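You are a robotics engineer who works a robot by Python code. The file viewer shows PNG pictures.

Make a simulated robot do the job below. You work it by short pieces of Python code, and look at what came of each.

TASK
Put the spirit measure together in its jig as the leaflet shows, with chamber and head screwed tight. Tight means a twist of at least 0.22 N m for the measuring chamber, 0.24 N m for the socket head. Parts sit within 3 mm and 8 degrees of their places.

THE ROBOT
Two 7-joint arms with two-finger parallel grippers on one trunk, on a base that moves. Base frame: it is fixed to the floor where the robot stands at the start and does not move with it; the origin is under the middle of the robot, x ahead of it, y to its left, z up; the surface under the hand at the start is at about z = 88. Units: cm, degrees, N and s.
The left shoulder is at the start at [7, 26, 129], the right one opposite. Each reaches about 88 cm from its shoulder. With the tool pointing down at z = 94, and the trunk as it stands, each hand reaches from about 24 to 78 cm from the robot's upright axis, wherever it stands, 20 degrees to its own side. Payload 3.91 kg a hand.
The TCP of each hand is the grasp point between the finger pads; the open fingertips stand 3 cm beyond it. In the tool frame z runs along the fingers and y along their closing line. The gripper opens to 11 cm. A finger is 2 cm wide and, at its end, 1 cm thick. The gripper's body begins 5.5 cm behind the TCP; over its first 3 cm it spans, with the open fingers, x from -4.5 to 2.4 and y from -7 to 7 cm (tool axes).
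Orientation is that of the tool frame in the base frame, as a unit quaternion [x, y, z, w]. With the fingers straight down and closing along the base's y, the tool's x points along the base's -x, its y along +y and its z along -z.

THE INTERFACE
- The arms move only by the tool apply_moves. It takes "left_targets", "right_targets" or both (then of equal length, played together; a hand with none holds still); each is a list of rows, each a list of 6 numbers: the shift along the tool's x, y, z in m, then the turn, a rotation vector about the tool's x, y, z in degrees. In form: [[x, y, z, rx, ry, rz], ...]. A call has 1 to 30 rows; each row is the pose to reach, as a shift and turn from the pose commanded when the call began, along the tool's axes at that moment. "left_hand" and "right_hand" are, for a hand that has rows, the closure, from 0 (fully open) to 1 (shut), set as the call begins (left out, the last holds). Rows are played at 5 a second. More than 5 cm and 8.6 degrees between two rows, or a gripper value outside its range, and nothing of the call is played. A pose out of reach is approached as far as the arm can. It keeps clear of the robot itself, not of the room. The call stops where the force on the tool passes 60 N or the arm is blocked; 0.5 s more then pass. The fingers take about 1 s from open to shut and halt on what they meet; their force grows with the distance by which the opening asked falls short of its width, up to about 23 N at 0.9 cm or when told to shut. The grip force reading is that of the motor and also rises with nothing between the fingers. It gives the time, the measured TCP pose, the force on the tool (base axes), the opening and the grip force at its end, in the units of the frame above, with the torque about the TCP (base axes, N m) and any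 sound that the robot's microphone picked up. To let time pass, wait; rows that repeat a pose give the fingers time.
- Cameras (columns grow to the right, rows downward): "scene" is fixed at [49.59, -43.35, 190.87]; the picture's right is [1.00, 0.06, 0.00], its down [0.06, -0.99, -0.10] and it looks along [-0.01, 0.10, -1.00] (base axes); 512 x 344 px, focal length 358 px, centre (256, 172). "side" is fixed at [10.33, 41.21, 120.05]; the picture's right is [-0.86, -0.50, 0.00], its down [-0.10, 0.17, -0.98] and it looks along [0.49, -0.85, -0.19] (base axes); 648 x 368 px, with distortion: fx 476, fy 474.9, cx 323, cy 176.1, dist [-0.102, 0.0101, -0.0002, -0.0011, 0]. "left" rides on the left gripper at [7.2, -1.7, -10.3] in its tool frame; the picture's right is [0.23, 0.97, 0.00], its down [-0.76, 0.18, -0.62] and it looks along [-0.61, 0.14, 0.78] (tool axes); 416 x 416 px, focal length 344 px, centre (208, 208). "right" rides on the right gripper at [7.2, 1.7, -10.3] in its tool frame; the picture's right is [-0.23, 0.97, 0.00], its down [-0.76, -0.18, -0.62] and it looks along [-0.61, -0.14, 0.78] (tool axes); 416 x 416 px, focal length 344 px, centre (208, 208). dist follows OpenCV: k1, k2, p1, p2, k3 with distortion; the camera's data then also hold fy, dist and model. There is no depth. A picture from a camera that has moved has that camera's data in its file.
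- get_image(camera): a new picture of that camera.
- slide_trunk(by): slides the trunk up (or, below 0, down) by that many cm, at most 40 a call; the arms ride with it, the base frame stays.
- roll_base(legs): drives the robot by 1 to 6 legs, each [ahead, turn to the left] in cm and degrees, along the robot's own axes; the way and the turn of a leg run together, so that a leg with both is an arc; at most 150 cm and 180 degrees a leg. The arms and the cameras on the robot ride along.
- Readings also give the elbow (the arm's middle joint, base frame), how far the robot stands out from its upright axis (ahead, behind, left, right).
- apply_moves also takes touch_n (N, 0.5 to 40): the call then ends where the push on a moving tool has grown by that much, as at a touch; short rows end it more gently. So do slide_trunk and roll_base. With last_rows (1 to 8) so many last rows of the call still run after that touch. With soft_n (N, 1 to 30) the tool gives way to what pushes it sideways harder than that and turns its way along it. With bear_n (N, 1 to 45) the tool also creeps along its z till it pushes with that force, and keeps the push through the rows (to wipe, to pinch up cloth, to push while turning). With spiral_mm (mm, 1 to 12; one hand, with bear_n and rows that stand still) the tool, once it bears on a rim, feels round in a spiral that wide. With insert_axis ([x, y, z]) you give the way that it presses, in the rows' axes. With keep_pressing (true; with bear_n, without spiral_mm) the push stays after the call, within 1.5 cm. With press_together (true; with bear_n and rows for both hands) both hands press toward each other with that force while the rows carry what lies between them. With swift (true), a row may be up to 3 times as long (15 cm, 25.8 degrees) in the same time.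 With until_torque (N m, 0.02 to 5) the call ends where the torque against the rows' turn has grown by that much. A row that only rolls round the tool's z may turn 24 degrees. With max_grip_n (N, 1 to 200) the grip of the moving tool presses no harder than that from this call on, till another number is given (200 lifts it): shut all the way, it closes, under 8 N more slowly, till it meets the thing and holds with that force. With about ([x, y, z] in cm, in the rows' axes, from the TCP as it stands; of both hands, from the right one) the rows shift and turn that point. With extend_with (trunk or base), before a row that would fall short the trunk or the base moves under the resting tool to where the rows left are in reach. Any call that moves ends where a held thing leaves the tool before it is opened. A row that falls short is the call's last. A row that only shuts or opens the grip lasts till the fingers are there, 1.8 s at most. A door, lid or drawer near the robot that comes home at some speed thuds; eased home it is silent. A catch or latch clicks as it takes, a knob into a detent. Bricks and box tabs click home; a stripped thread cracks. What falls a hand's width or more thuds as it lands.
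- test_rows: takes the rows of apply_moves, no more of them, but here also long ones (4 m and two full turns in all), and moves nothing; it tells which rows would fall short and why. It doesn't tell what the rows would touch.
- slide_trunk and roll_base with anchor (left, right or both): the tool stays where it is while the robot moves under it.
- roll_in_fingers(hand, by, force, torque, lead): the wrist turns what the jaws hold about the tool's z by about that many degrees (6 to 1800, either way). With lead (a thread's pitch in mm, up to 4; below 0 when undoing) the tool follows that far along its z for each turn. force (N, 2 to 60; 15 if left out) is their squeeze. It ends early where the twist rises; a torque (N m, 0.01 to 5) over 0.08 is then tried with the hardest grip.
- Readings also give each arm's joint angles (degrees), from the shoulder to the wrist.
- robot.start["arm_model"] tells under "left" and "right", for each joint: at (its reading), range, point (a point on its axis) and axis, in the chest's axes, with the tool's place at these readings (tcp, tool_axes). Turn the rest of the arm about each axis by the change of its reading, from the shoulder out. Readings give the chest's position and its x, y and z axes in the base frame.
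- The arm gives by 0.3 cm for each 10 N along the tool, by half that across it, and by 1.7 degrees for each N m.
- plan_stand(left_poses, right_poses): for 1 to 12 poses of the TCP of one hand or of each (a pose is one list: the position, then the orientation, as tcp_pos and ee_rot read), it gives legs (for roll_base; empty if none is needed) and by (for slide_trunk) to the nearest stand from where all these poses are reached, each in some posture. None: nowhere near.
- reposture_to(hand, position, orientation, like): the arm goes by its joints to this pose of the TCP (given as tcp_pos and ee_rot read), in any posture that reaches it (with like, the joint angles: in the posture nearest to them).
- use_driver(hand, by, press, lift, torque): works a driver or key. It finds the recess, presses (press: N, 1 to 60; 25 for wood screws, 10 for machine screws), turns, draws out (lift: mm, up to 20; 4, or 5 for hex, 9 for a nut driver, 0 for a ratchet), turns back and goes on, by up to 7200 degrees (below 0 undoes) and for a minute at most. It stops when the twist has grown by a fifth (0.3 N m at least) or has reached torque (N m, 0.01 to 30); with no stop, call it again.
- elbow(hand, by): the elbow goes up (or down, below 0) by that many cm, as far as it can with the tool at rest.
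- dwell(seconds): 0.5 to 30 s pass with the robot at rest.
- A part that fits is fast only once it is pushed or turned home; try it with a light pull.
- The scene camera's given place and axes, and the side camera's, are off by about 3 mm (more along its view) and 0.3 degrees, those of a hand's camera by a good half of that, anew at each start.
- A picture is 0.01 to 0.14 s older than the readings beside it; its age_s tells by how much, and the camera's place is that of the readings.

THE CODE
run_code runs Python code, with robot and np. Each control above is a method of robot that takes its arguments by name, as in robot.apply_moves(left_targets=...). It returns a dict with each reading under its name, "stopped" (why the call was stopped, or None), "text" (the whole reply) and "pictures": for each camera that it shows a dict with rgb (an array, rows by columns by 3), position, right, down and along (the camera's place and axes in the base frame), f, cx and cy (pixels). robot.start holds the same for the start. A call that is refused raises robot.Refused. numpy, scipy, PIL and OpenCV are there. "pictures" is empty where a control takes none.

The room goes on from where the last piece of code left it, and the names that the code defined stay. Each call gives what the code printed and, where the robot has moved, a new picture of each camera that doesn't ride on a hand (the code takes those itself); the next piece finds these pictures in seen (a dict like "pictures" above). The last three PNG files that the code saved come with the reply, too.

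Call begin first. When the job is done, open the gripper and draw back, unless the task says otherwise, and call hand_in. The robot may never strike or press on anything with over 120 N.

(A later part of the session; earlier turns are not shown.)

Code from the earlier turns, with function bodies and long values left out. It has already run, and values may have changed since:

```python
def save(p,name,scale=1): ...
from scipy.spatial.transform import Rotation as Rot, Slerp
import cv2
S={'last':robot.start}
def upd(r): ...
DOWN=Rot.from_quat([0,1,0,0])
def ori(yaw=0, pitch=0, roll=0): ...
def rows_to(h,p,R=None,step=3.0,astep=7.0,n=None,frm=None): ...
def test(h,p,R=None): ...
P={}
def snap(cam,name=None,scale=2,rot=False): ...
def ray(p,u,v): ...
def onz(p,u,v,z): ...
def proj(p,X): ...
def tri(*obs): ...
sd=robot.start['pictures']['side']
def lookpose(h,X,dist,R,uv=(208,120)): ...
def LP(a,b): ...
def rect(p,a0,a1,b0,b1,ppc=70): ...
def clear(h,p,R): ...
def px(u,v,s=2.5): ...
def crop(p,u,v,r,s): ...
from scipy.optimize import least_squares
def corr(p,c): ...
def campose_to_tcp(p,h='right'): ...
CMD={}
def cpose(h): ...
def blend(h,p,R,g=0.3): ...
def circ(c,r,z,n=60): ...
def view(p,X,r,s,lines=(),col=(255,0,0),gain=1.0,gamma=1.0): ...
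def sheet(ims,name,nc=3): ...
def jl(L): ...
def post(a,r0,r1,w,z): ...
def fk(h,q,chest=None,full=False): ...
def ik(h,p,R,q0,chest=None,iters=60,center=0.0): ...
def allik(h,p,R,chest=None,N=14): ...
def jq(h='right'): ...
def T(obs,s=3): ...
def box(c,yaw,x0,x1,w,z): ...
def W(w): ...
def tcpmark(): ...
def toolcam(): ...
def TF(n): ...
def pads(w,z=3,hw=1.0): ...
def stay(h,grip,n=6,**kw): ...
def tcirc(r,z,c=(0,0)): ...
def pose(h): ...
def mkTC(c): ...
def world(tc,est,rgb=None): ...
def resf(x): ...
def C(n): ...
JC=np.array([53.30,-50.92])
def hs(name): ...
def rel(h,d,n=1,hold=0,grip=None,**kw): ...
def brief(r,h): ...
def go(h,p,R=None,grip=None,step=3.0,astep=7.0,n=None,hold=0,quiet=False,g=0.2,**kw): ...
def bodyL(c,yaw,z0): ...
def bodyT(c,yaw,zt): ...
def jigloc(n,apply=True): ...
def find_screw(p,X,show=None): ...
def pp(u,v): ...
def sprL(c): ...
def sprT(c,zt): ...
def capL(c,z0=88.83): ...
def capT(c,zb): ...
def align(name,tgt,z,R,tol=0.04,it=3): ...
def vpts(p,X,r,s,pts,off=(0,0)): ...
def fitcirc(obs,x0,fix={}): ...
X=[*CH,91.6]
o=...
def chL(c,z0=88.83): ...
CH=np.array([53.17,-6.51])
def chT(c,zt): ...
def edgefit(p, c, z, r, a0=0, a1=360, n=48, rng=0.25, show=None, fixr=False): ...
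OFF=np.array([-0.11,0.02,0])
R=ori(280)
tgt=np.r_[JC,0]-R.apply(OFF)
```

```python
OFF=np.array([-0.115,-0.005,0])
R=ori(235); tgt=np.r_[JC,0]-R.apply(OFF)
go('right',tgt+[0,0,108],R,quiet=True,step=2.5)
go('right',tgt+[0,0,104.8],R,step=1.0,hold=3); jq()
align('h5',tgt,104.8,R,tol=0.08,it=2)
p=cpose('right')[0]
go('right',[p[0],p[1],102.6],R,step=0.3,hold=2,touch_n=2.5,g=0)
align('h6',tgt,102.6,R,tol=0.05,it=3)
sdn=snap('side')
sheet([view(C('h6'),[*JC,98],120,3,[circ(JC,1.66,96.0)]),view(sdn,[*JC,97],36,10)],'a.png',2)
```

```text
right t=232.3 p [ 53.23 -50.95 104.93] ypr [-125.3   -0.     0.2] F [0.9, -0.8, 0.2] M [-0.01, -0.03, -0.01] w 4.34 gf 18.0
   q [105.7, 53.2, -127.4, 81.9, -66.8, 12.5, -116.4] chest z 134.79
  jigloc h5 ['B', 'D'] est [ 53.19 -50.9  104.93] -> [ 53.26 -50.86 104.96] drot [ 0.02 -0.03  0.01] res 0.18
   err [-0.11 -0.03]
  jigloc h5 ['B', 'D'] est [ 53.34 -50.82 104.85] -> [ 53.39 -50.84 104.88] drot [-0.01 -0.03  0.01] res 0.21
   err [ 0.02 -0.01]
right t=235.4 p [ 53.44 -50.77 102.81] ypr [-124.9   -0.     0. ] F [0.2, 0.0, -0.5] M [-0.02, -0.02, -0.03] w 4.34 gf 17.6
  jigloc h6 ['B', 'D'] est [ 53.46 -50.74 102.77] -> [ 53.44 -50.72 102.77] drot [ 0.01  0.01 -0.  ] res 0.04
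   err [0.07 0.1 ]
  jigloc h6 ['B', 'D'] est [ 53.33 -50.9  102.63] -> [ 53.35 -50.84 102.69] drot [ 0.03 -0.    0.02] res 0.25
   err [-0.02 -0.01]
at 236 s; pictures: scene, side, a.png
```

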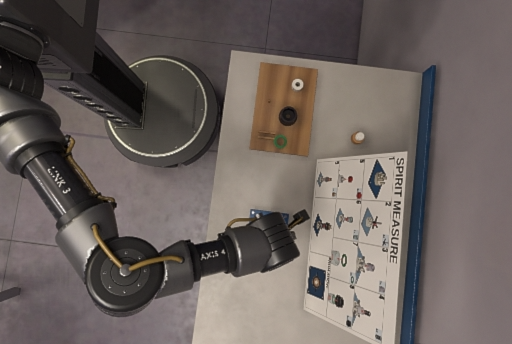

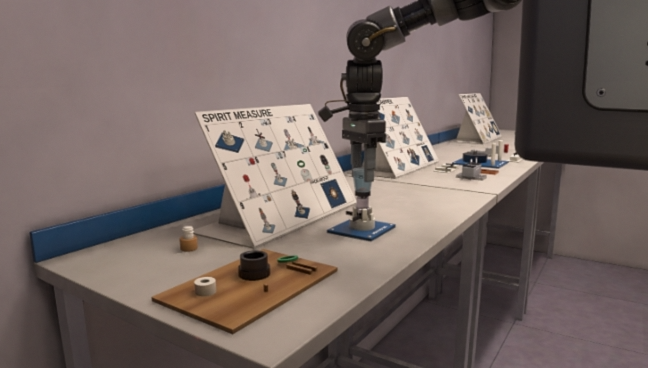

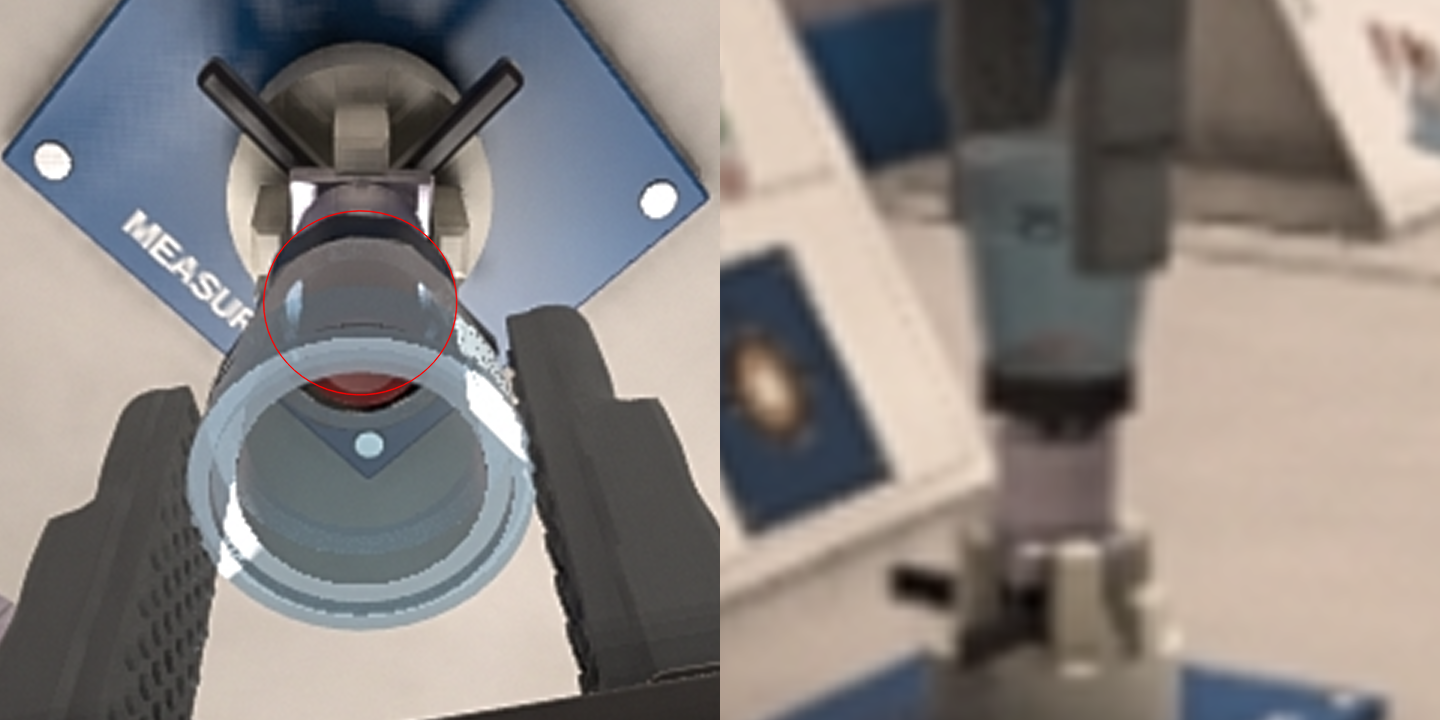

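```python
p=cpose('right')[0]
r=go('right',[p[0],p[1],100.6],R,step=0.1,touch_n=3,g=0)
r=rel('right',[0,0,-0.1],n=1,hold=4,g=0)
hs('h7'); jigloc('h7'); sdn=snap('side')
print(edgefit(TF('h7'),(-0.1,0),0.8,2.23,rng=0.15))
sheet([view(C('h7'),[*JC,98],120,3,[]),view(sdn,[*JC,97],36,10)],'a.png',2)
```

```text
right t=239.1 p [ 53.25 -50.9  101.9 ] ypr [-124.9   -0.     0. ] F [0.3, -0.3, 1.2] M [-0.02, 0.0, 0.0] w 4.34 gf 18.2
    stopped in row 12 (right hand): the force on the tool changed by as much as was asked; the commanded pose now lies on the row's line, as far along as the tool got
right t=240.2 p [ 53.29 -50.87 101.88] ypr [-124.9   -0.     0.2] F [-0.2, 0.8, 3.0] M [-0.01, -0.05, 0.01] w 4.34 gf 18.1
  jigloc h7 ['B', 'D'] est [ 53.32 -50.82 101.86] -> [ 53.39 -50.79 101.86] drot [ 0.01 -0.03  0.01] res 0.09
(array([-0.13 , -0.008,  2.225]), 46, np.float64(0.009))
at 240 s; pictures: scene, side, a.png
```

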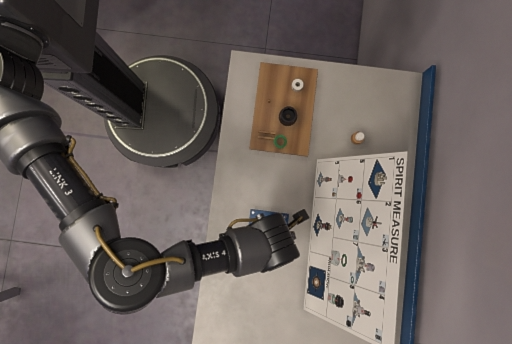

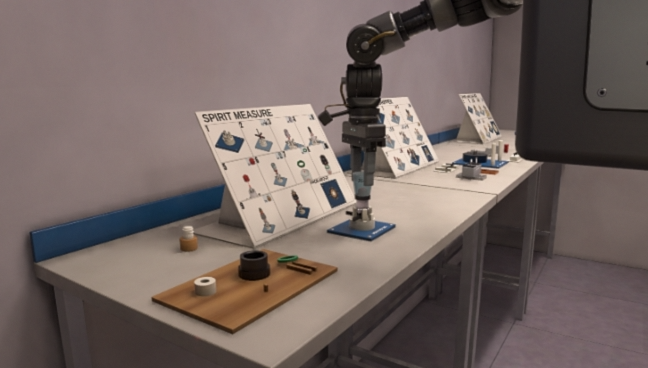

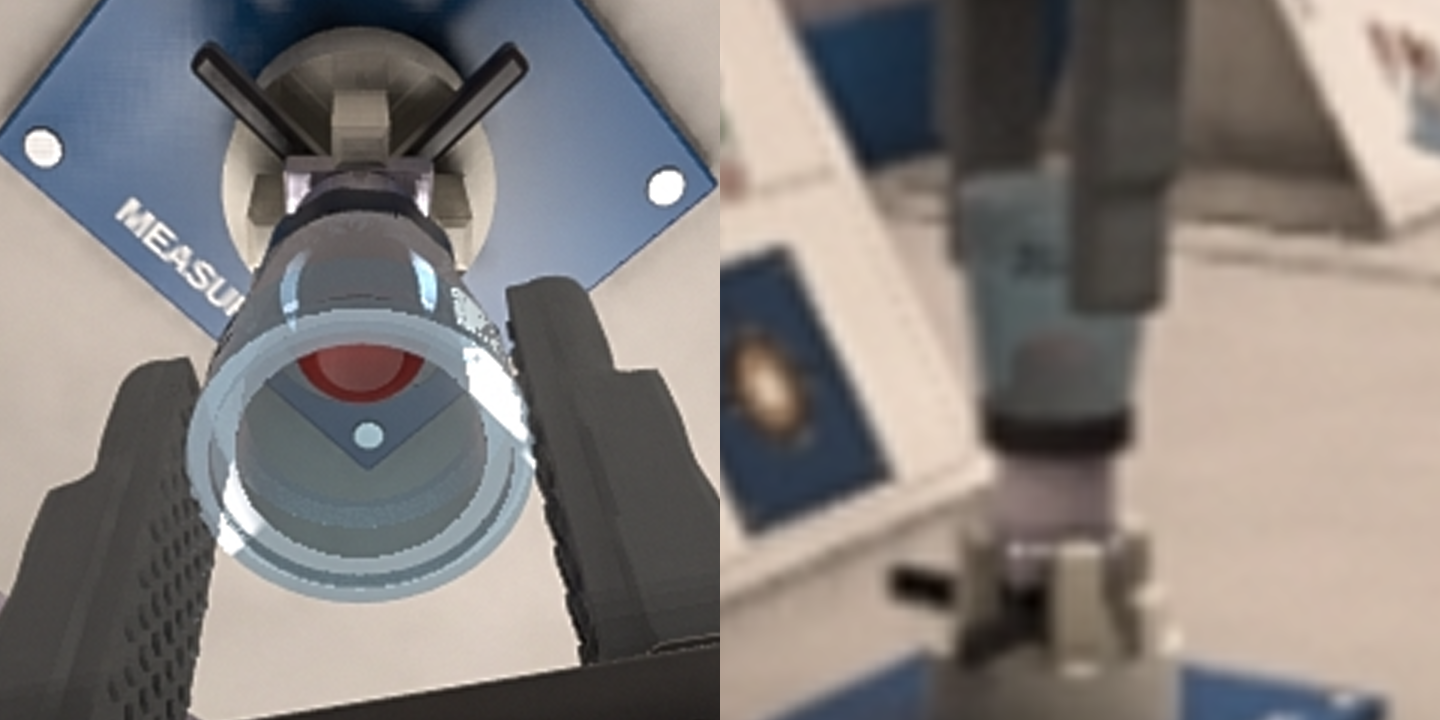

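```python
def turn(deg,per=8.0,about=None,hold=0,dz=0.0,**kw):
    n=int(np.ceil(abs(deg)/per)); rows=[[0,0,dz/100*i/n,0,0,deg*i/n] for i in range(1,n+1)]; rows+= [rows[-1]]*hold
    if about is not None: kw['about']=[float(a) for a in about]
    r=upd(robot.apply_moves(right_targets=rows,**kw)); CMD['right']=pose('right'); brief(r,'right'); return r
r=turn(120,about=[-0.12,-0.005,0],bear_n=5,until_torque=0.12)
hs('h8'); jigloc('h8'); print(edgefit(TF('h8'),(-0.1,0),0.8,2.23,rng=0.15))
sdn=snap('side')
sheet([view(C('h8'),[*JC,98],120,3,[]),view(sdn,[*JC,97],36,10)],'a.png',2)
```

```text
right t=243.7 p [ 53.37 -51.1  101.76] ypr [115.2   0.1  -0.2] F [0.2, 1.0, 2.8] M [0.09, -0.03, 0.01] w 4.36 gf 17.6
  jigloc h8 ['A', 'C'] est [ 53.32 -51.13 101.78] -> [ 53.3  -51.14 101.77] drot [0.   0.   0.03] res 0.11
(array([-0.139, -0.007,  2.231]), 46, np.float64(0.009))
at 244 s; pictures: scene, side, a.png
```

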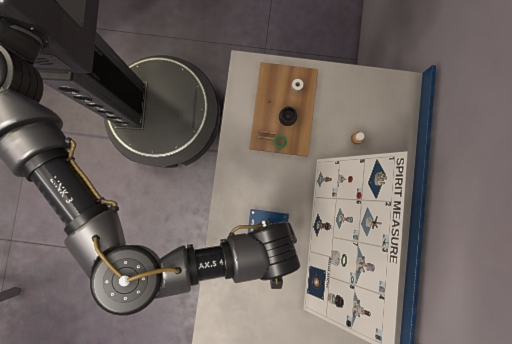

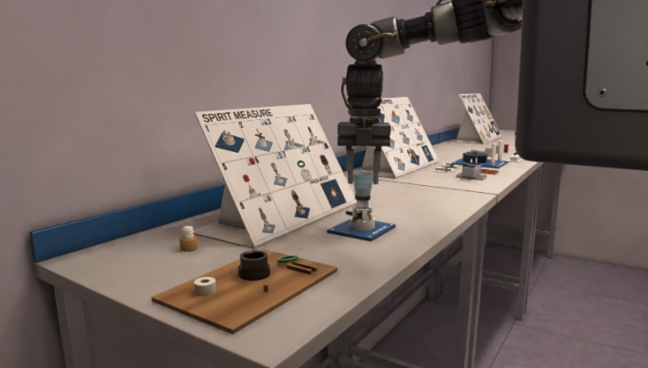

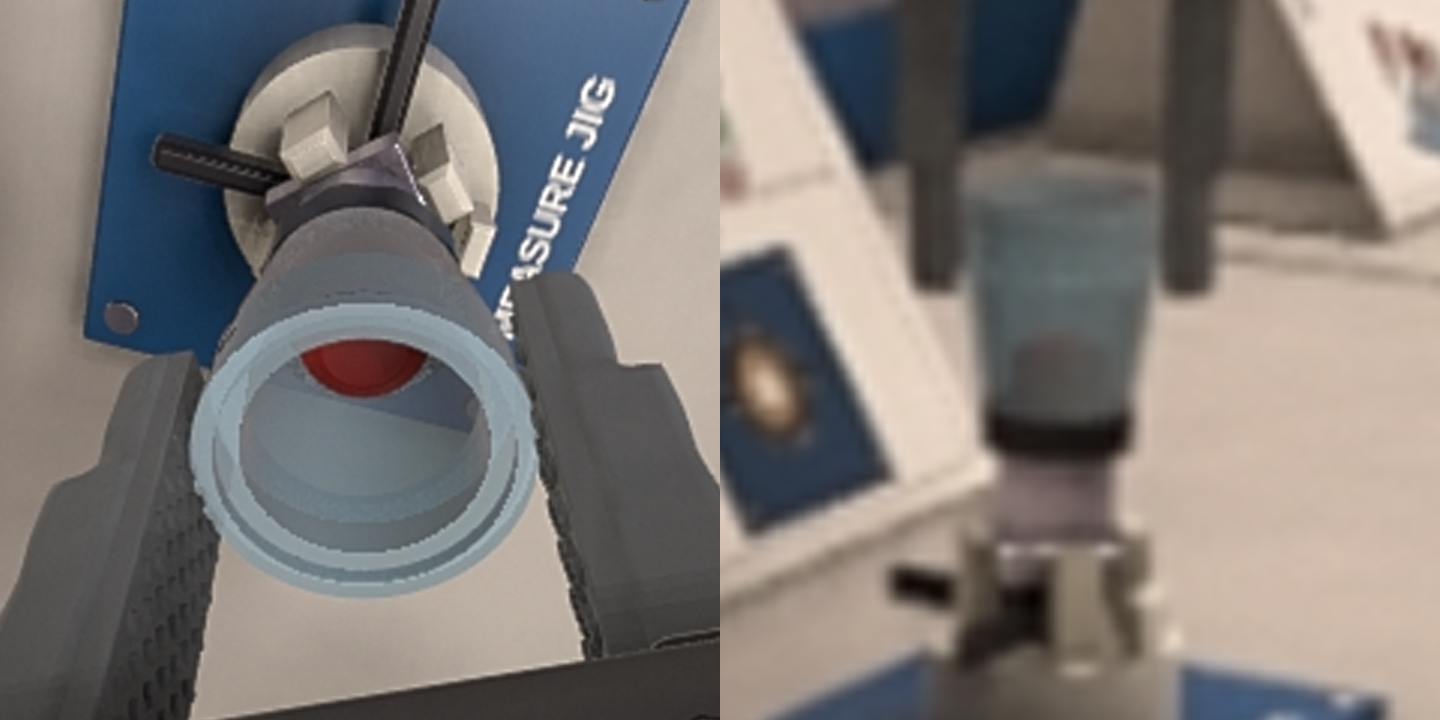

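```python
rel('right',[0.04,0.08,0],n=1,hold=1,g=0,quiet=True)
r=turn(150,about=[-0.13,-0.005,0],bear_n=5,until_torque=0.12); jq()
hs('h9'); jigloc('h9'); print(edgefit(TF('h9'),(-0.1,0),0.8,2.23,rng=0.15))
sdn=snap('side')
sheet([view(C('h9'),[*JC,98],120,3,[]),view(sdn,[*JC,97],36,10)],'a.png',2)
```

```text
right t=248.4 p [ 53.18 -50.87 101.64] ypr [-34.8   0.2   0.3] F [0.8, -0.2, 5.1] M [0.05, -0.02, 0.06] w 4.36 gf 17.4
   q [78.1, 56.0, -83.3, 74.2, -84.9, -5.4, 142.4] chest z 135.09
  jigloc h9 ['A', 'C'] est [ 53.12 -50.78 101.64] -> [ 53.1  -50.77 101.66] drot [0.   0.01 0.01] res 0.08
(array([-0.14 , -0.007,  2.238]), 47, np.float64(0.01))
at 248 s; pictures: scene, side, a.png
```

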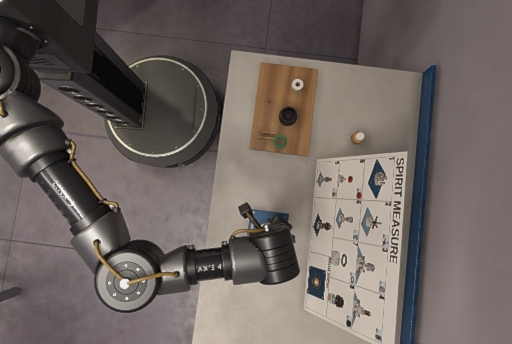

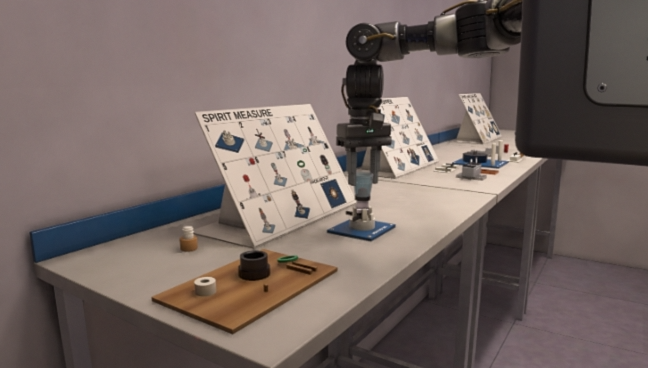

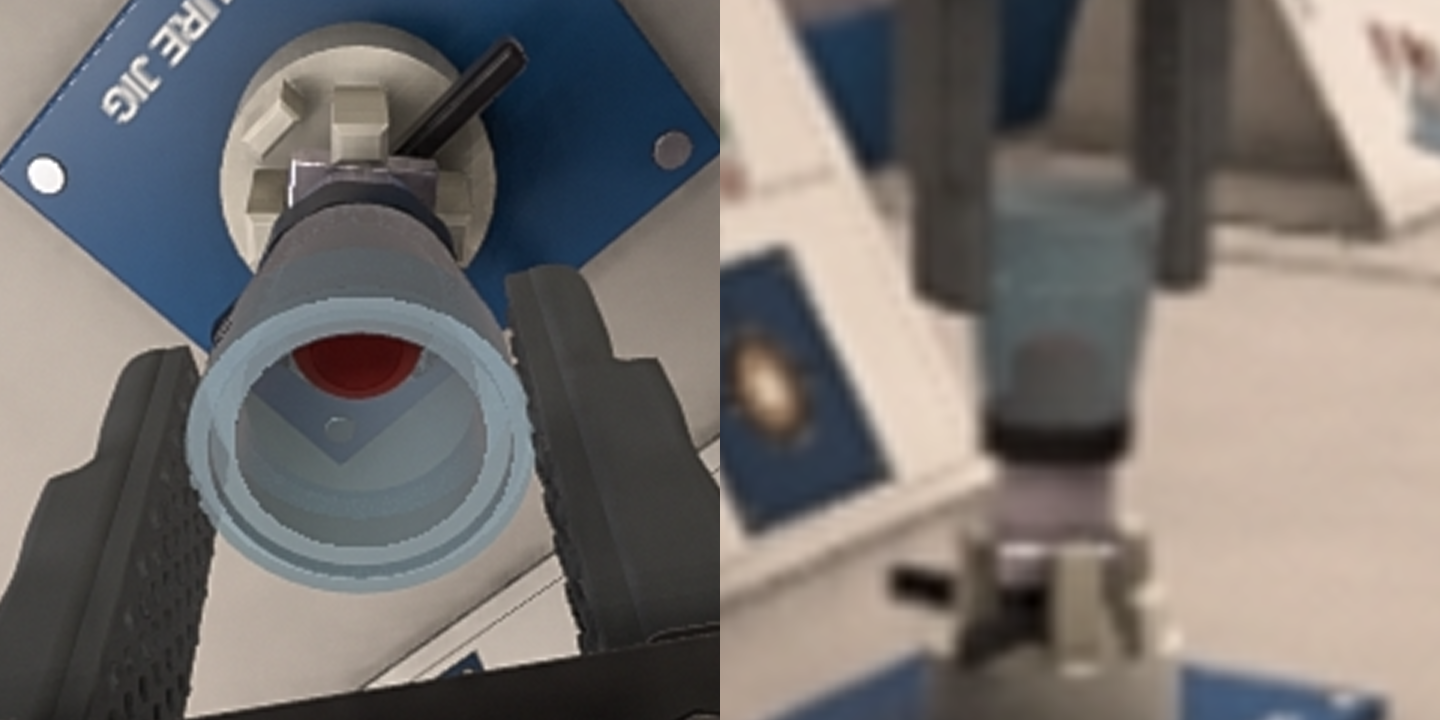

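```python
def roll_to(yaw_from,yaw_to,per=18):
    deg=yaw_from-yaw_to; p,R=cpose('right')
    n=int(np.ceil(abs(deg)/per)); rows=[[0,0,0,0,0,deg*i/n] for i in range(1,n+1)]
    r=upd(robot.apply_moves(right_targets=rows,touch_n=5)) if False else upd(robot.apply_moves(right_targets=rows))
    if r['stopped'] or 'out of reach' in r['text']: CMD['right']=pose('right')
    else: blend('right',p,R*Rot.from_rotvec([0,0,deg],degrees=True),0.3)
    brief(r,'right'); return r
stay('right',W(6.6),n=4); CMD['right']=pose('right')
go('right',[*JC,101.7],ori(-35),n=1,hold=1,quiet=True)
roll_to(-35,235); jq()
R=ori(235); go('right',[*JC,101.65],R,n=1,hold=2)
align('h10',np.r_[JC,0],101.65,R,tol=0.05)
print(edgefit(TF('h10'),(0,0),0.85,2.23,rng=0.15), edgefit(C('h10'),JC,100.83,2.23,rng=0.15))
sdn=snap('side')
sheet([view(C('h10'),[*JC,98],120,3,[circ(JC,2.23,100.83)]),view(sdn,[*JC,97],36,10)],'a.png',2)
```

```text
right t=249.8 p [ 53.04 -50.83 101.49] ypr [-34.8   0.2   0.3] F [-0.7, -0.9, -0.4] M [-0.04, -0.04, -0.02] w 6.63 gf 0.0
right t=254.1 p [ 53.39 -50.95 101.69] ypr [-125.1    0.3    0.3] F [-0.2, -0.8, 0.1] M [0.0, -0.01, -0.02] w 6.63 gf 0.0
   q [99.4, 52.8, -124.1, 79.2, -64.9, 10.1, -118.0] chest z 135.05
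right t=254.7 p [ 53.32 -50.94 101.65] ypr [-125.2    0.3    0.3] F [0.2, -0.2, 0.0] M [-0.01, -0.01, 0.0] w 6.63 gf 0.0
  jigloc h10 ['B', 'D'] est [ 53.33 -50.88 101.66] -> [ 53.39 -50.92 101.7 ] drot [-0.01 -0.02  0.04] res 0.2
   err [0.09 0.  ]
  jigloc h10 ['B', 'D'] est [ 53.31 -50.86 101.69] -> [ 53.33 -50.86 101.7 ] drot [ 0.01 -0.    0.03] res 0.11
   err [0.03 0.06]
  jigloc h10 ['B', 'D'] est [ 53.31 -50.86 101.68] -> [ 53.33 -50.86 101.69] drot [ 0.01 -0.    0.03] res 0.1
   err [0.03 0.06]
(array([-0.088,  0.011,  2.244]), 47, np.float64(0.009)) (array([ 53.277, -50.941,   2.246]), 48, np.float64(0.01))
at 257 s; pictures: scene, side, a.png
```

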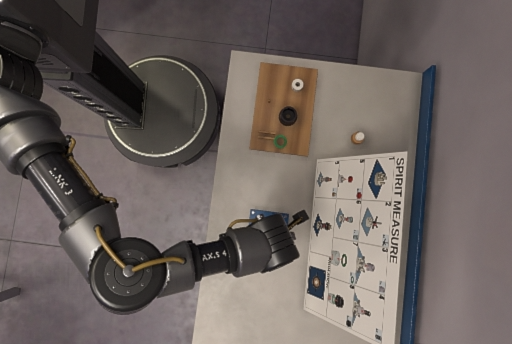

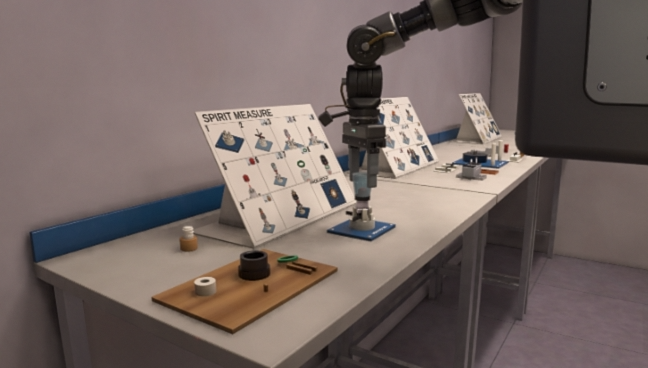

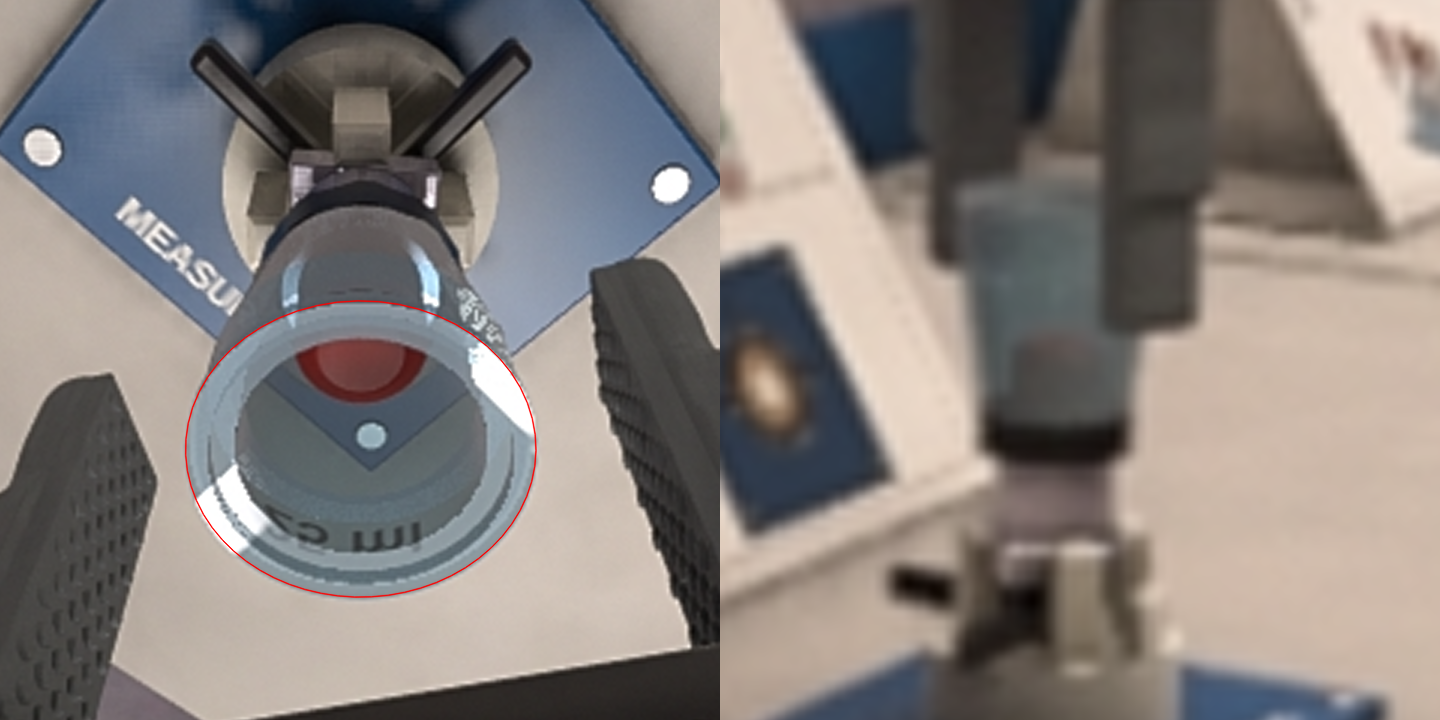

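```python
def inhand(n,zt=0.85,r=2.23):
    hs(n); x=edgefit(TF(n),(0,0),zt,r,rng=0.2); print('   inhand',x); return x[0]
stay('right',1.0,n=5,max_grip_n=9)
o=inhand('h11')
r=turn(120,per=5,about=[o[0],0,0],bear_n=3,until_torque=0.12)
if not r['stopped']:
    r=turn(120,per=5,about=[o[0],0,0],bear_n=3,until_torque=0.12)
jq(); inhand('h12'); jigloc('h12')
sdn=snap('side')
sheet([view(C('h12'),[*JC,98],120,3,[]),view(sdn,[*JC,97],36,10)],'a.png',2)
```

```text
right t=259.1 p [ 53.27 -50.97 101.79] ypr [-125.2   -0.1   -0.2] F [0.2, -0.9, 0.7] M [-0.01, 0.02, 0.02] w 4.35 gf 9.2
   inhand (array([-0.028, -0.018,  2.242]), 47, np.float64(0.011))
right t=264.3 p [ 53.19 -50.94 101.45] ypr [115.2   0.   -0.3] F [1.5, 0.4, 2.9] M [0.04, -0.17, 0.08] w 4.3 gf 7.6
right t=269.5 p [ 53.23 -50.86 101.46] ypr [-5.3 -0.2  0.1] F [0.8, 2.8, 1.8] M [0.12, -0.03, 0.03] w 4.3 gf 7.7
   q [77.9, 55.6, -83.4, 72.9, -84.9, -5.3, 112.0] chest z 135.05
   inhand (array([-0.066, -0.024,  2.269]), 41, np.float64(0.014))
  jigloc h12 ['A'] est [ 53.19 -50.88 101.52] -> [ 53.19 -50.88 101.52] drot [-0. -0.  0.] res 0.0
at 269 s; pictures: scene, side, a.png
```

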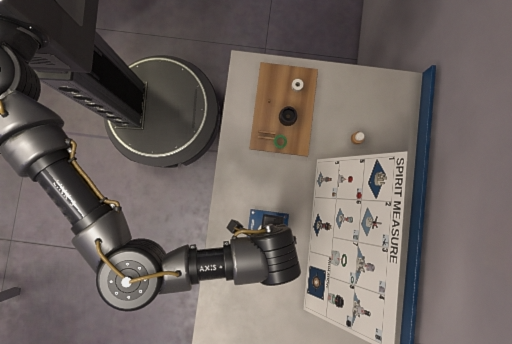

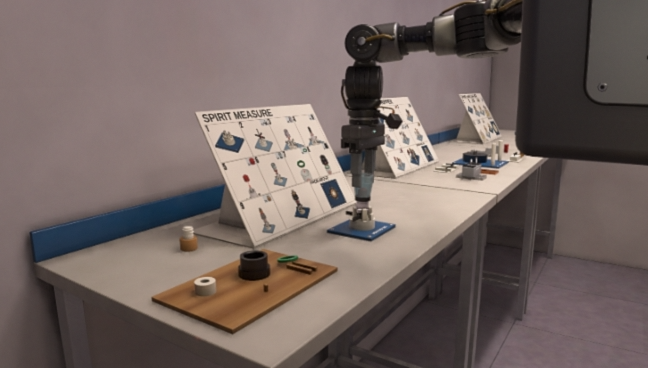

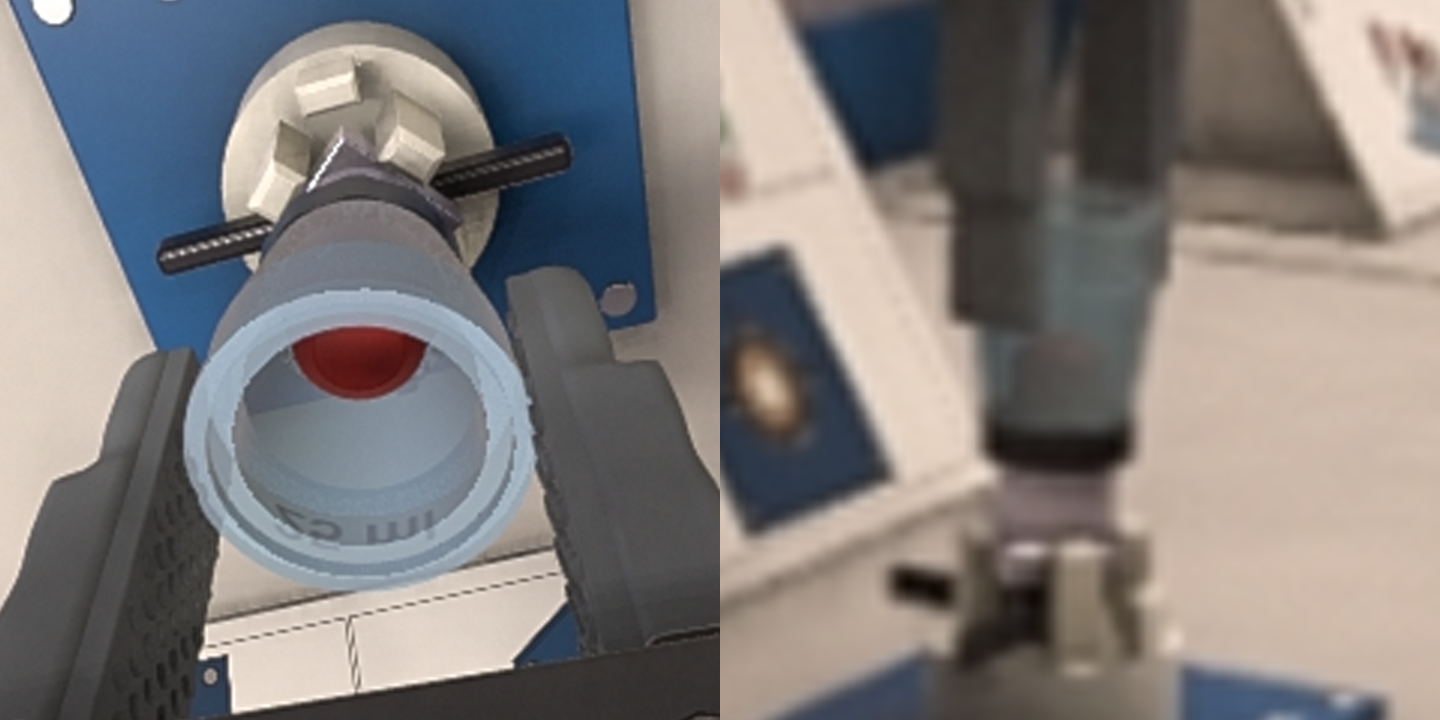

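```python
def yaw_now():
    y=(pose('right')[1]*DOWN.inv()).as_euler('ZYX',degrees=True)[0]
    q7=S['last']['right_joint angles'][6]
    return y+360*np.round(((115-q7)-y)/360)
def regrip(z,wopen,yaw=240,force=9,name='h13'):
    stay('right',W(wopen),n=4); CMD['right']=pose('right')
    y=yaw_now(); go('right',[*JC,z],ori(y),n=1,hold=0,quiet=True)
    roll_to(y,yaw)
    R=ori(yaw); go('right',[*JC,z],R,n=1,hold=2,quiet=True)
    align(name,np.r_[JC,0],z,R,tol=0.07,it=2)
regrip(101.4,6.6)
print(edgefit(C('h13'),JC,100.65,2.23,rng=0.2))
stay('right',1.0,n=5,max_grip_n=9)
o=inhand('h14')
for i in range(2):
    r=turn(120,per=5,about=[o[0],0,0],bear_n=3,until_torque=0.12)
    if r['stopped']: break
jq(); inhand('h15'); jigloc('h15')
sdn=snap('side')
sheet([view(C('h14'),[*JC,98],120,2.2,[]),view(C('h15'),[*JC,98],120,2.2,[]),view(sdn,[*JC,97],33,8)],'a.png',3)
```

```text
right t=270.8 p [ 53.12 -50.98 101.43] ypr [-5.  -0.2  0.3] F [-0.8, 0.1, 1.1] M [0.02, 0.01, 0.04] w 6.6 gf 0.0
right t=274.6 p [ 53.39 -51.   101.32] ypr [-119.7    0.4    0.4] F [-0.7, -0.6, 0.2] M [0.0, 0.01, -0.01] w 6.6 gf 0.1
  jigloc h13 ['B', 'D'] est [ 53.24 -50.9  101.38] -> [ 53.36 -50.84 101.4 ] drot [ 0.02 -0.04  0.02] res 0.22
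   err [0.06 0.08]
  jigloc h13 ['B', 'D'] est [ 53.31 -50.95 101.41] -> [ 53.37 -50.89 101.42] drot [ 0.02 -0.02  0.  ] res 0.09
   err [0.07 0.03]
(array([ 53.254, -50.971,   2.252]), 46, np.float64(0.01))
right t=279.0 p [ 53.43 -50.99 101.32] ypr [-120.2    0.2    0. ] F [-0.1, 0.3, 0.4] M [0.0, 0.04, 0.01] w 4.36 gf 8.3
   inhand (array([ 0.006, -0.047,  2.136]), 45, np.float64(0.036))
right t=284.3 p [ 53.31 -50.91 101.18] ypr [119.7  -0.1   0.4] F [0.0, 0.4, 2.9] M [0.03, 0.06, 0.03] w 4.34 gf 8.3
right t=289.5 p [ 53.28 -50.88 101.27] ypr [-0.1 -0.   0.1] F [1.1, 1.2, 3.4] M [0.1, -0.02, 0.02] w 4.34 gf 7.6
   q [78.5, 55.6, -84.4, 73.2, -84.3, -4.8, 107.0] chest z 134.65
   inhand (array([-0.041, -0.031,  2.16 ]), 46, np.float64(0.036))
  jigloc h15 ['A'] est [ 53.24 -50.88 101.23] -> [ 53.23 -50.87 101.23] drot [ 0.  0. -0.] res 0.01
at 289 s; pictures: scene, side, a.png
```

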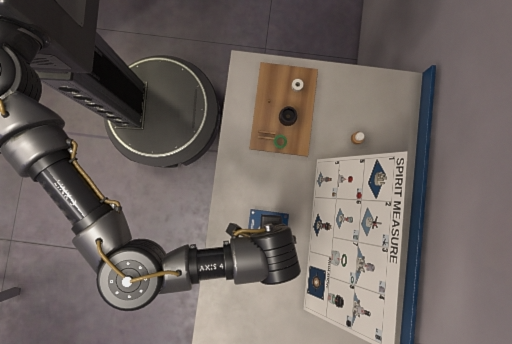

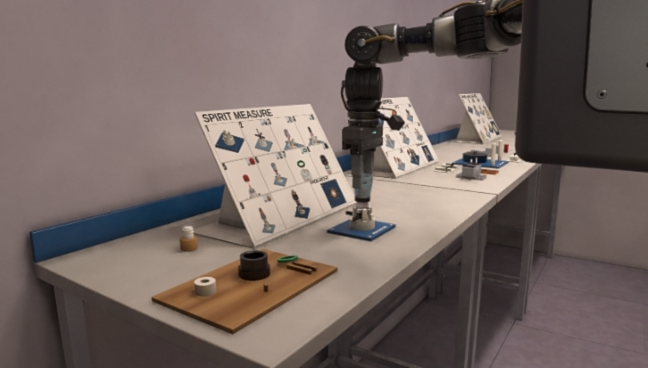

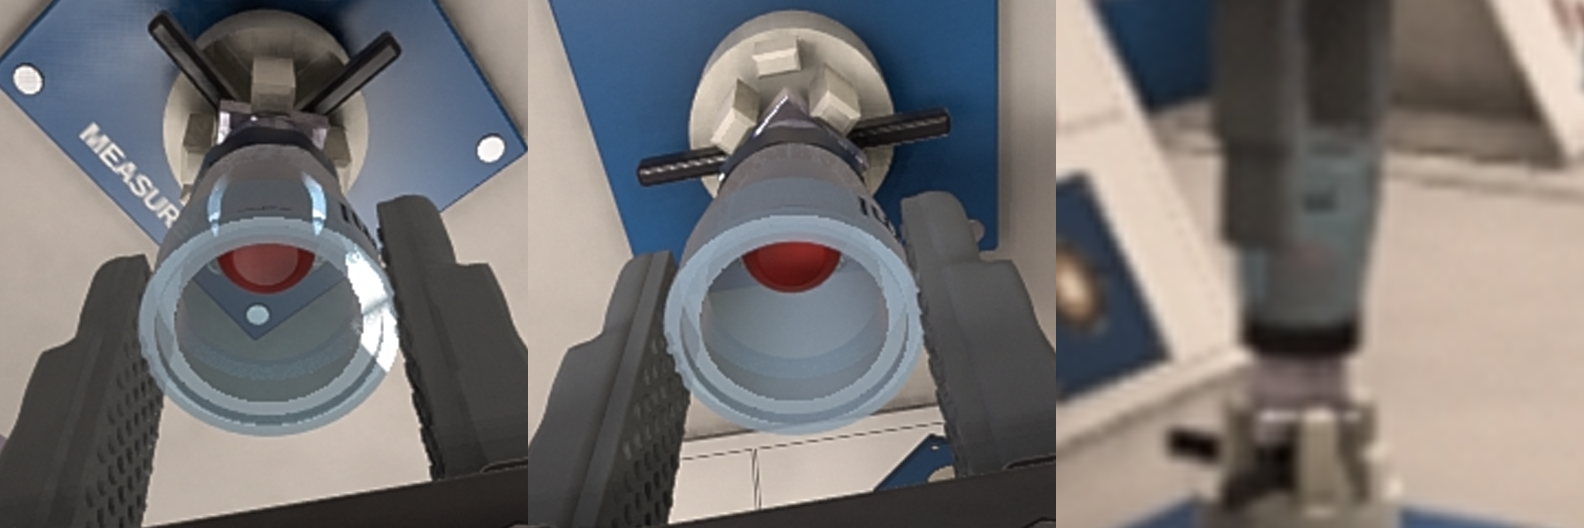

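```python
regrip(101.2,6.6,name='h16')
print(edgefit(C('h16'),JC,100.45,2.23,rng=0.2))
stay('right',1.0,n=5,max_grip_n=9)
o=inhand('h17')
for i in range(2):
    r=turn(120,per=5,about=[np.clip(o[0],-0.1,0.1),0,0],bear_n=3,until_torque=0.12)
    if r['stopped']: break
jq(); inhand('h18'); jigloc('h18')
sdn=snap('side')
sheet([view(C('h17'),[*JC,98],120,2.2,[]),view(C('h18'),[*JC,98],120,2.2,[]),view(sdn,[*JC,97],33,8)],'a.png',3)
```

```text
right t=290.8 p [ 53.31 -50.96 100.95] ypr [-0.1 -0.   0.1] F [0.0, 0.8, 0.3] M [0.05, -0.03, -0.04] w 6.6 gf 0.1
right t=294.8 p [ 53.41 -51.   101.31] ypr [-119.8    0.3   -0. ] F [-0.3, -0.7, -0.1] M [0.0, 0.0, 0.0] w 6.6 gf 0.1
  jigloc h16 ['B', 'D'] est [ 53.27 -50.97 101.33] -> [ 53.32 -50.89 101.33] drot [ 0.03 -0.02 -0.  ] res 0.1
   err [0.02 0.03]
(array([ 53.232, -51.   ,   2.267]), 42, np.float64(0.014))
right t=298.1 p [ 53.29 -50.91 101.16] ypr [-120.1    0.3   -0. ] F [-1.3, -0.2, 0.1] M [-0.04, 0.04, 0.02] w 4.32 gf 9.4
   inhand (array([ 0.025, -0.046,  2.193]), 42, np.float64(0.033))
right t=303.4 p [ 53.3  -50.86 101.2 ] ypr [120.    0.1   0.3] F [1.1, 0.1, 2.9] M [-0.01, -0.01, 0.06] w 4.32 gf 8.8
right t=308.7 p [ 53.23 -50.78 101.19] ypr [-0.2  0.  -0.3] F [1.2, 0.8, 2.8] M [0.0, -0.03, 0.07] w 4.32 gf 8.9
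   q [77.9, 55.4, -83.6, 73.2, -84.7, -5.7, 107.3] chest z 134.89
   inhand (array([-0.025, -0.039,  2.17 ]), 39, np.float64(0.048))
  jigloc h18 ['A'] est [ 53.26 -50.81 101.14] -> [ 53.24 -50.83 101.15] drot [-0.01  0.01  0.  ] res 0.03
at 309 s; pictures: scene, side, a.png
```

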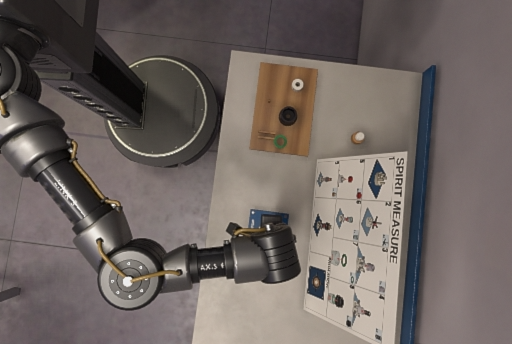

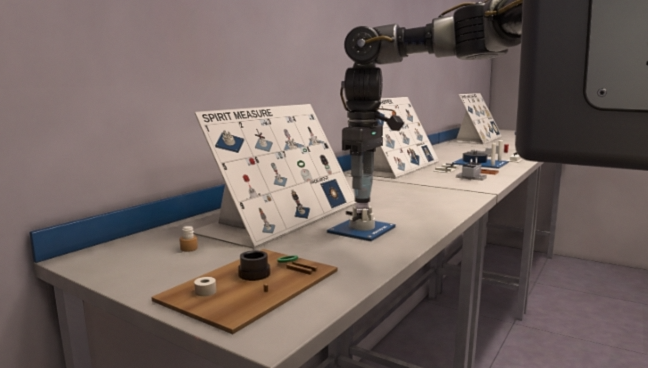

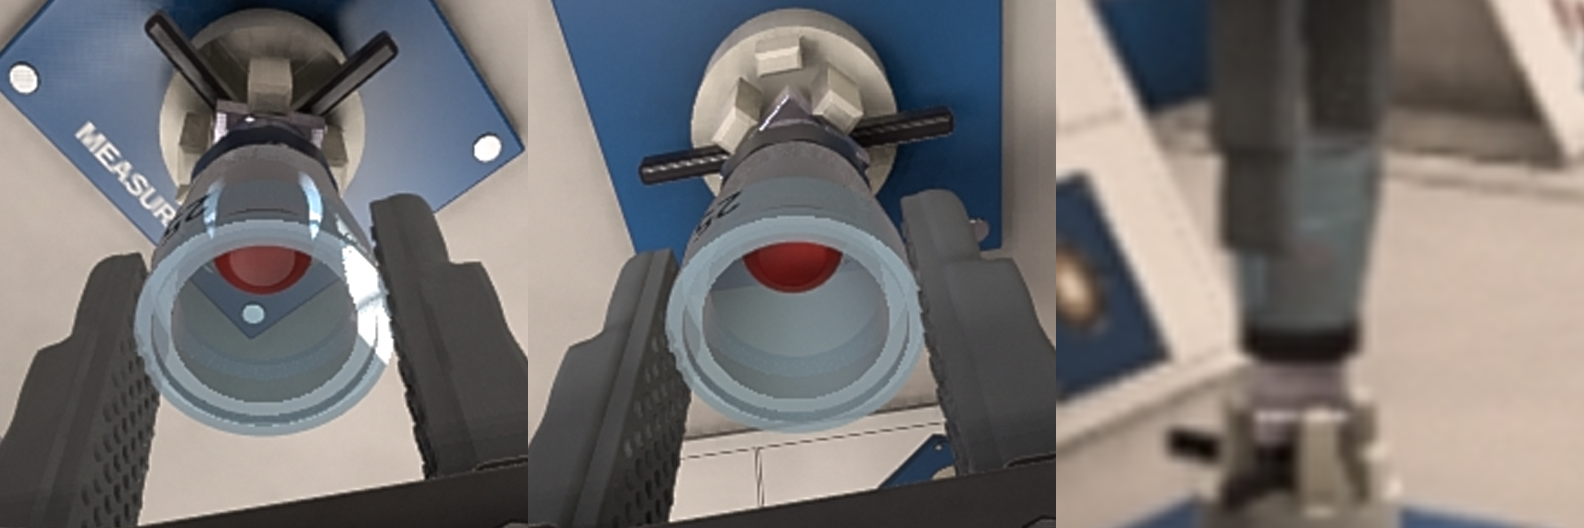

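```python
def side_profile(p,X0,z0,z1,half=0.6):
    zs=np.arange(z0,z1,0.02); out=[]
    d=np.array(p['position'])[:2]-JC; d/=np.linalg.norm(d); t=np.array([-d[1],d[0]])
    for o in np.linspace(-half,half,5):
        X=np.c_[np.tile(JC+d*X0+t*o,(len(zs),1)),zs]; uv=proj(p,X).astype(np.float32)
        out.append(cv2.remap(p['rgb'].astype(np.float32),uv[None,:,0],uv[None,:,1],cv2.INTER_CUBIC)[0].mean(1))
    return zs,np.mean(out,0)
def collar():
    zs,v=side_profile(snap('side'),1.6,93.4,96.4); w=np.clip(np.percentile(v,60)*0.8-v,0,None); return round(float((zs*w).sum()/w.sum()),3)
print('collar',collar())
regrip(101.05,6.6,name='h19')
stay('right',1.0,n=5,max_grip_n=9)
o=inhand('h20')
for i in range(2):
    r=turn(120,per=5,about=[np.clip(o[0],-0.1,0.1),0,0],bear_n=3,until_torque=0.12); print('collar',collar())
    if r['stopped']: break
jq(); inhand('h21'); jigloc('h21')
sdn=snap('side')
sheet([view(C('h20'),[*JC,98],120,2.2,[]),view(C('h21'),[*JC,98],120,2.2,[]),view(sdn,[*JC,97],33,8)],'a.png',3)
```

```text
collar 95.088
right t=309.8 p [ 53.27 -50.93 100.9 ] ypr [-0.3  0.  -0.3] F [-0.4, 0.8, 0.5] M [-0.02, -0.01, 0.03] w 6.62 gf 0.1
right t=313.6 p [ 53.4  -50.77 101.21] ypr [-119.2   -0.    -0.3] F [-0.6, 0.4, 0.6] M [0.0, -0.01, 0.0] w 6.62 gf 0.0
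  jigloc h19 ['B', 'D'] est [ 53.42 -50.85 101.12] -> [ 53.43 -50.85 101.13] drot [ 0.   -0.   -0.01] res 0.04
   err [0.13 0.07]
  jigloc h19 ['B', 'D'] est [ 53.27 -50.91 101.03] -> [ 53.31 -50.89 101.07] drot [ 0.01 -0.02 -0.  ] res 0.15
   err [0.01 0.03]
right t=317.7 p [ 53.24 -50.87 101.14] ypr [-119.7   -0.1    0.2] F [0.5, -0.1, 1.2] M [-0.02, -0.01, 0.0] w 4.3 gf 8.7
   inhand (array([ 0.058, -0.041,  2.16 ]), 44, np.float64(0.046))
right t=321.9 p [ 53.18 -50.81 101.03] ypr [153.3  -0.1  -0.1] F [-0.3, 0.2, 0.4] M [0.02, 0.04, -0.01] w 4.3 gf 8.8
    stopped in row 19 (right hand): the torque grew by the amount asked; the commanded pose is now the measured one
collar 95.031
   q [91.7, 55.2, -109.8, 77.5, -72.0, 4.9, -40.4] chest z 134.78
   inhand (array([0.022, 0.001, 2.129]), 45, np.float64(0.024))
  jigloc h21 ['A', 'C'] est [ 53.23 -50.81 101.05] -> [ 53.28 -50.91 101.08] drot [-0.03 -0.02  0.03] res 0.21
at 322 s; pictures: scene, side, a.png
```

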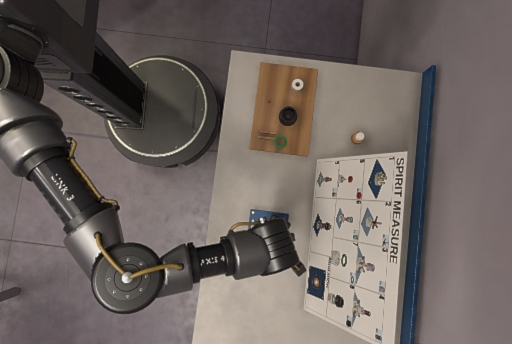

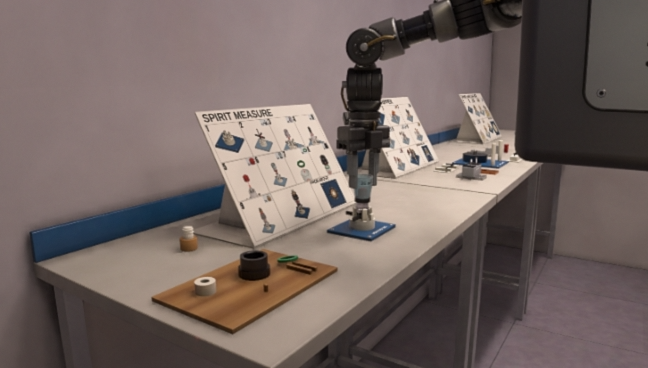

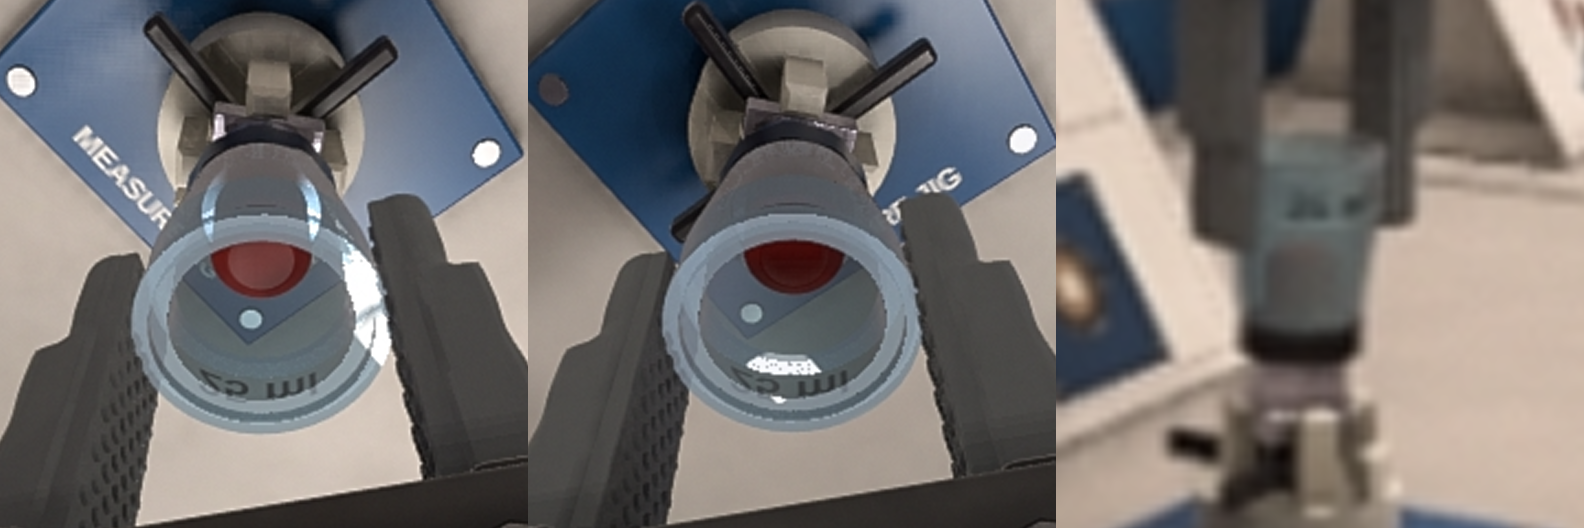

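```python
def mz(k=4):
    v=[]
    for i in range(k):
        r=upd(robot.apply_moves(right_targets=[[0]*6])); v.append(r['right_moment'][2])
        if 'heard' in r['text']: print(r['text'][r['text'].find('heard'):][:60])
    return np.round(v,2)
def nudge(deg,k=3):
    r=upd(robot.apply_moves(right_targets=[[0,0,0,0,0,deg/2],[0,0,0,0,0,deg],[0,0,0,0,0,deg]]))
    v=np.r_[r['right_moment'][2],mz(k)]
    print('yaw %.1f'%yaw_now(),'Mz',v,'mean %.3f'%v.mean(),'F',S['last']['right_ft_force'],'Mxy',S['last']['right_moment'][:2],'w',S['last']['right_grip_width'],r['stopped'] or '', 'HEARD '+r['text'][r['text'].find('heard'):][:40] if 'heard' in r['text'] else '')
    return v.mean()
stay('right',1.0,n=4,max_grip_n=22)
print(mz(4))
for i in range(8):
    m=nudge(1.5)
    if m>0.17: break
```

```text
right t=322.8 p [ 53.19 -50.81 101.03] ypr [153.3  -0.1  -0.1] F [-0.4, -0.2, -0.3] M [0.03, -0.01, 0.0] w 4.27 gf 21.9
[ 0.01 -0.02 -0.01 -0.01]
yaw 152.0 Mz [ 0.01  0.01 -0.01  0.  ] mean 0.003 F [0.5, -0.9, 0.0] Mxy [0.0, -0.01] w 4.27  
yaw 150.9 Mz [0.05 0.05 0.05 0.06] mean 0.053 F [0.4, 0.1, 0.9] Mxy [0.02, 0.03] w 4.27  
yaw 149.5 Mz [0.15 0.17 0.17 0.14] mean 0.158 F [-1.4, -0.1, 0.4] Mxy [0.02, 0.01] w 4.27  
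yaw 148.0 Mz [0.23 0.24 0.17 0.17] mean 0.203 F [-0.1, -0.4, 1.6] Mxy [0.02, 0.03] w 4.27
at 330 s; pictures: scene, side
```

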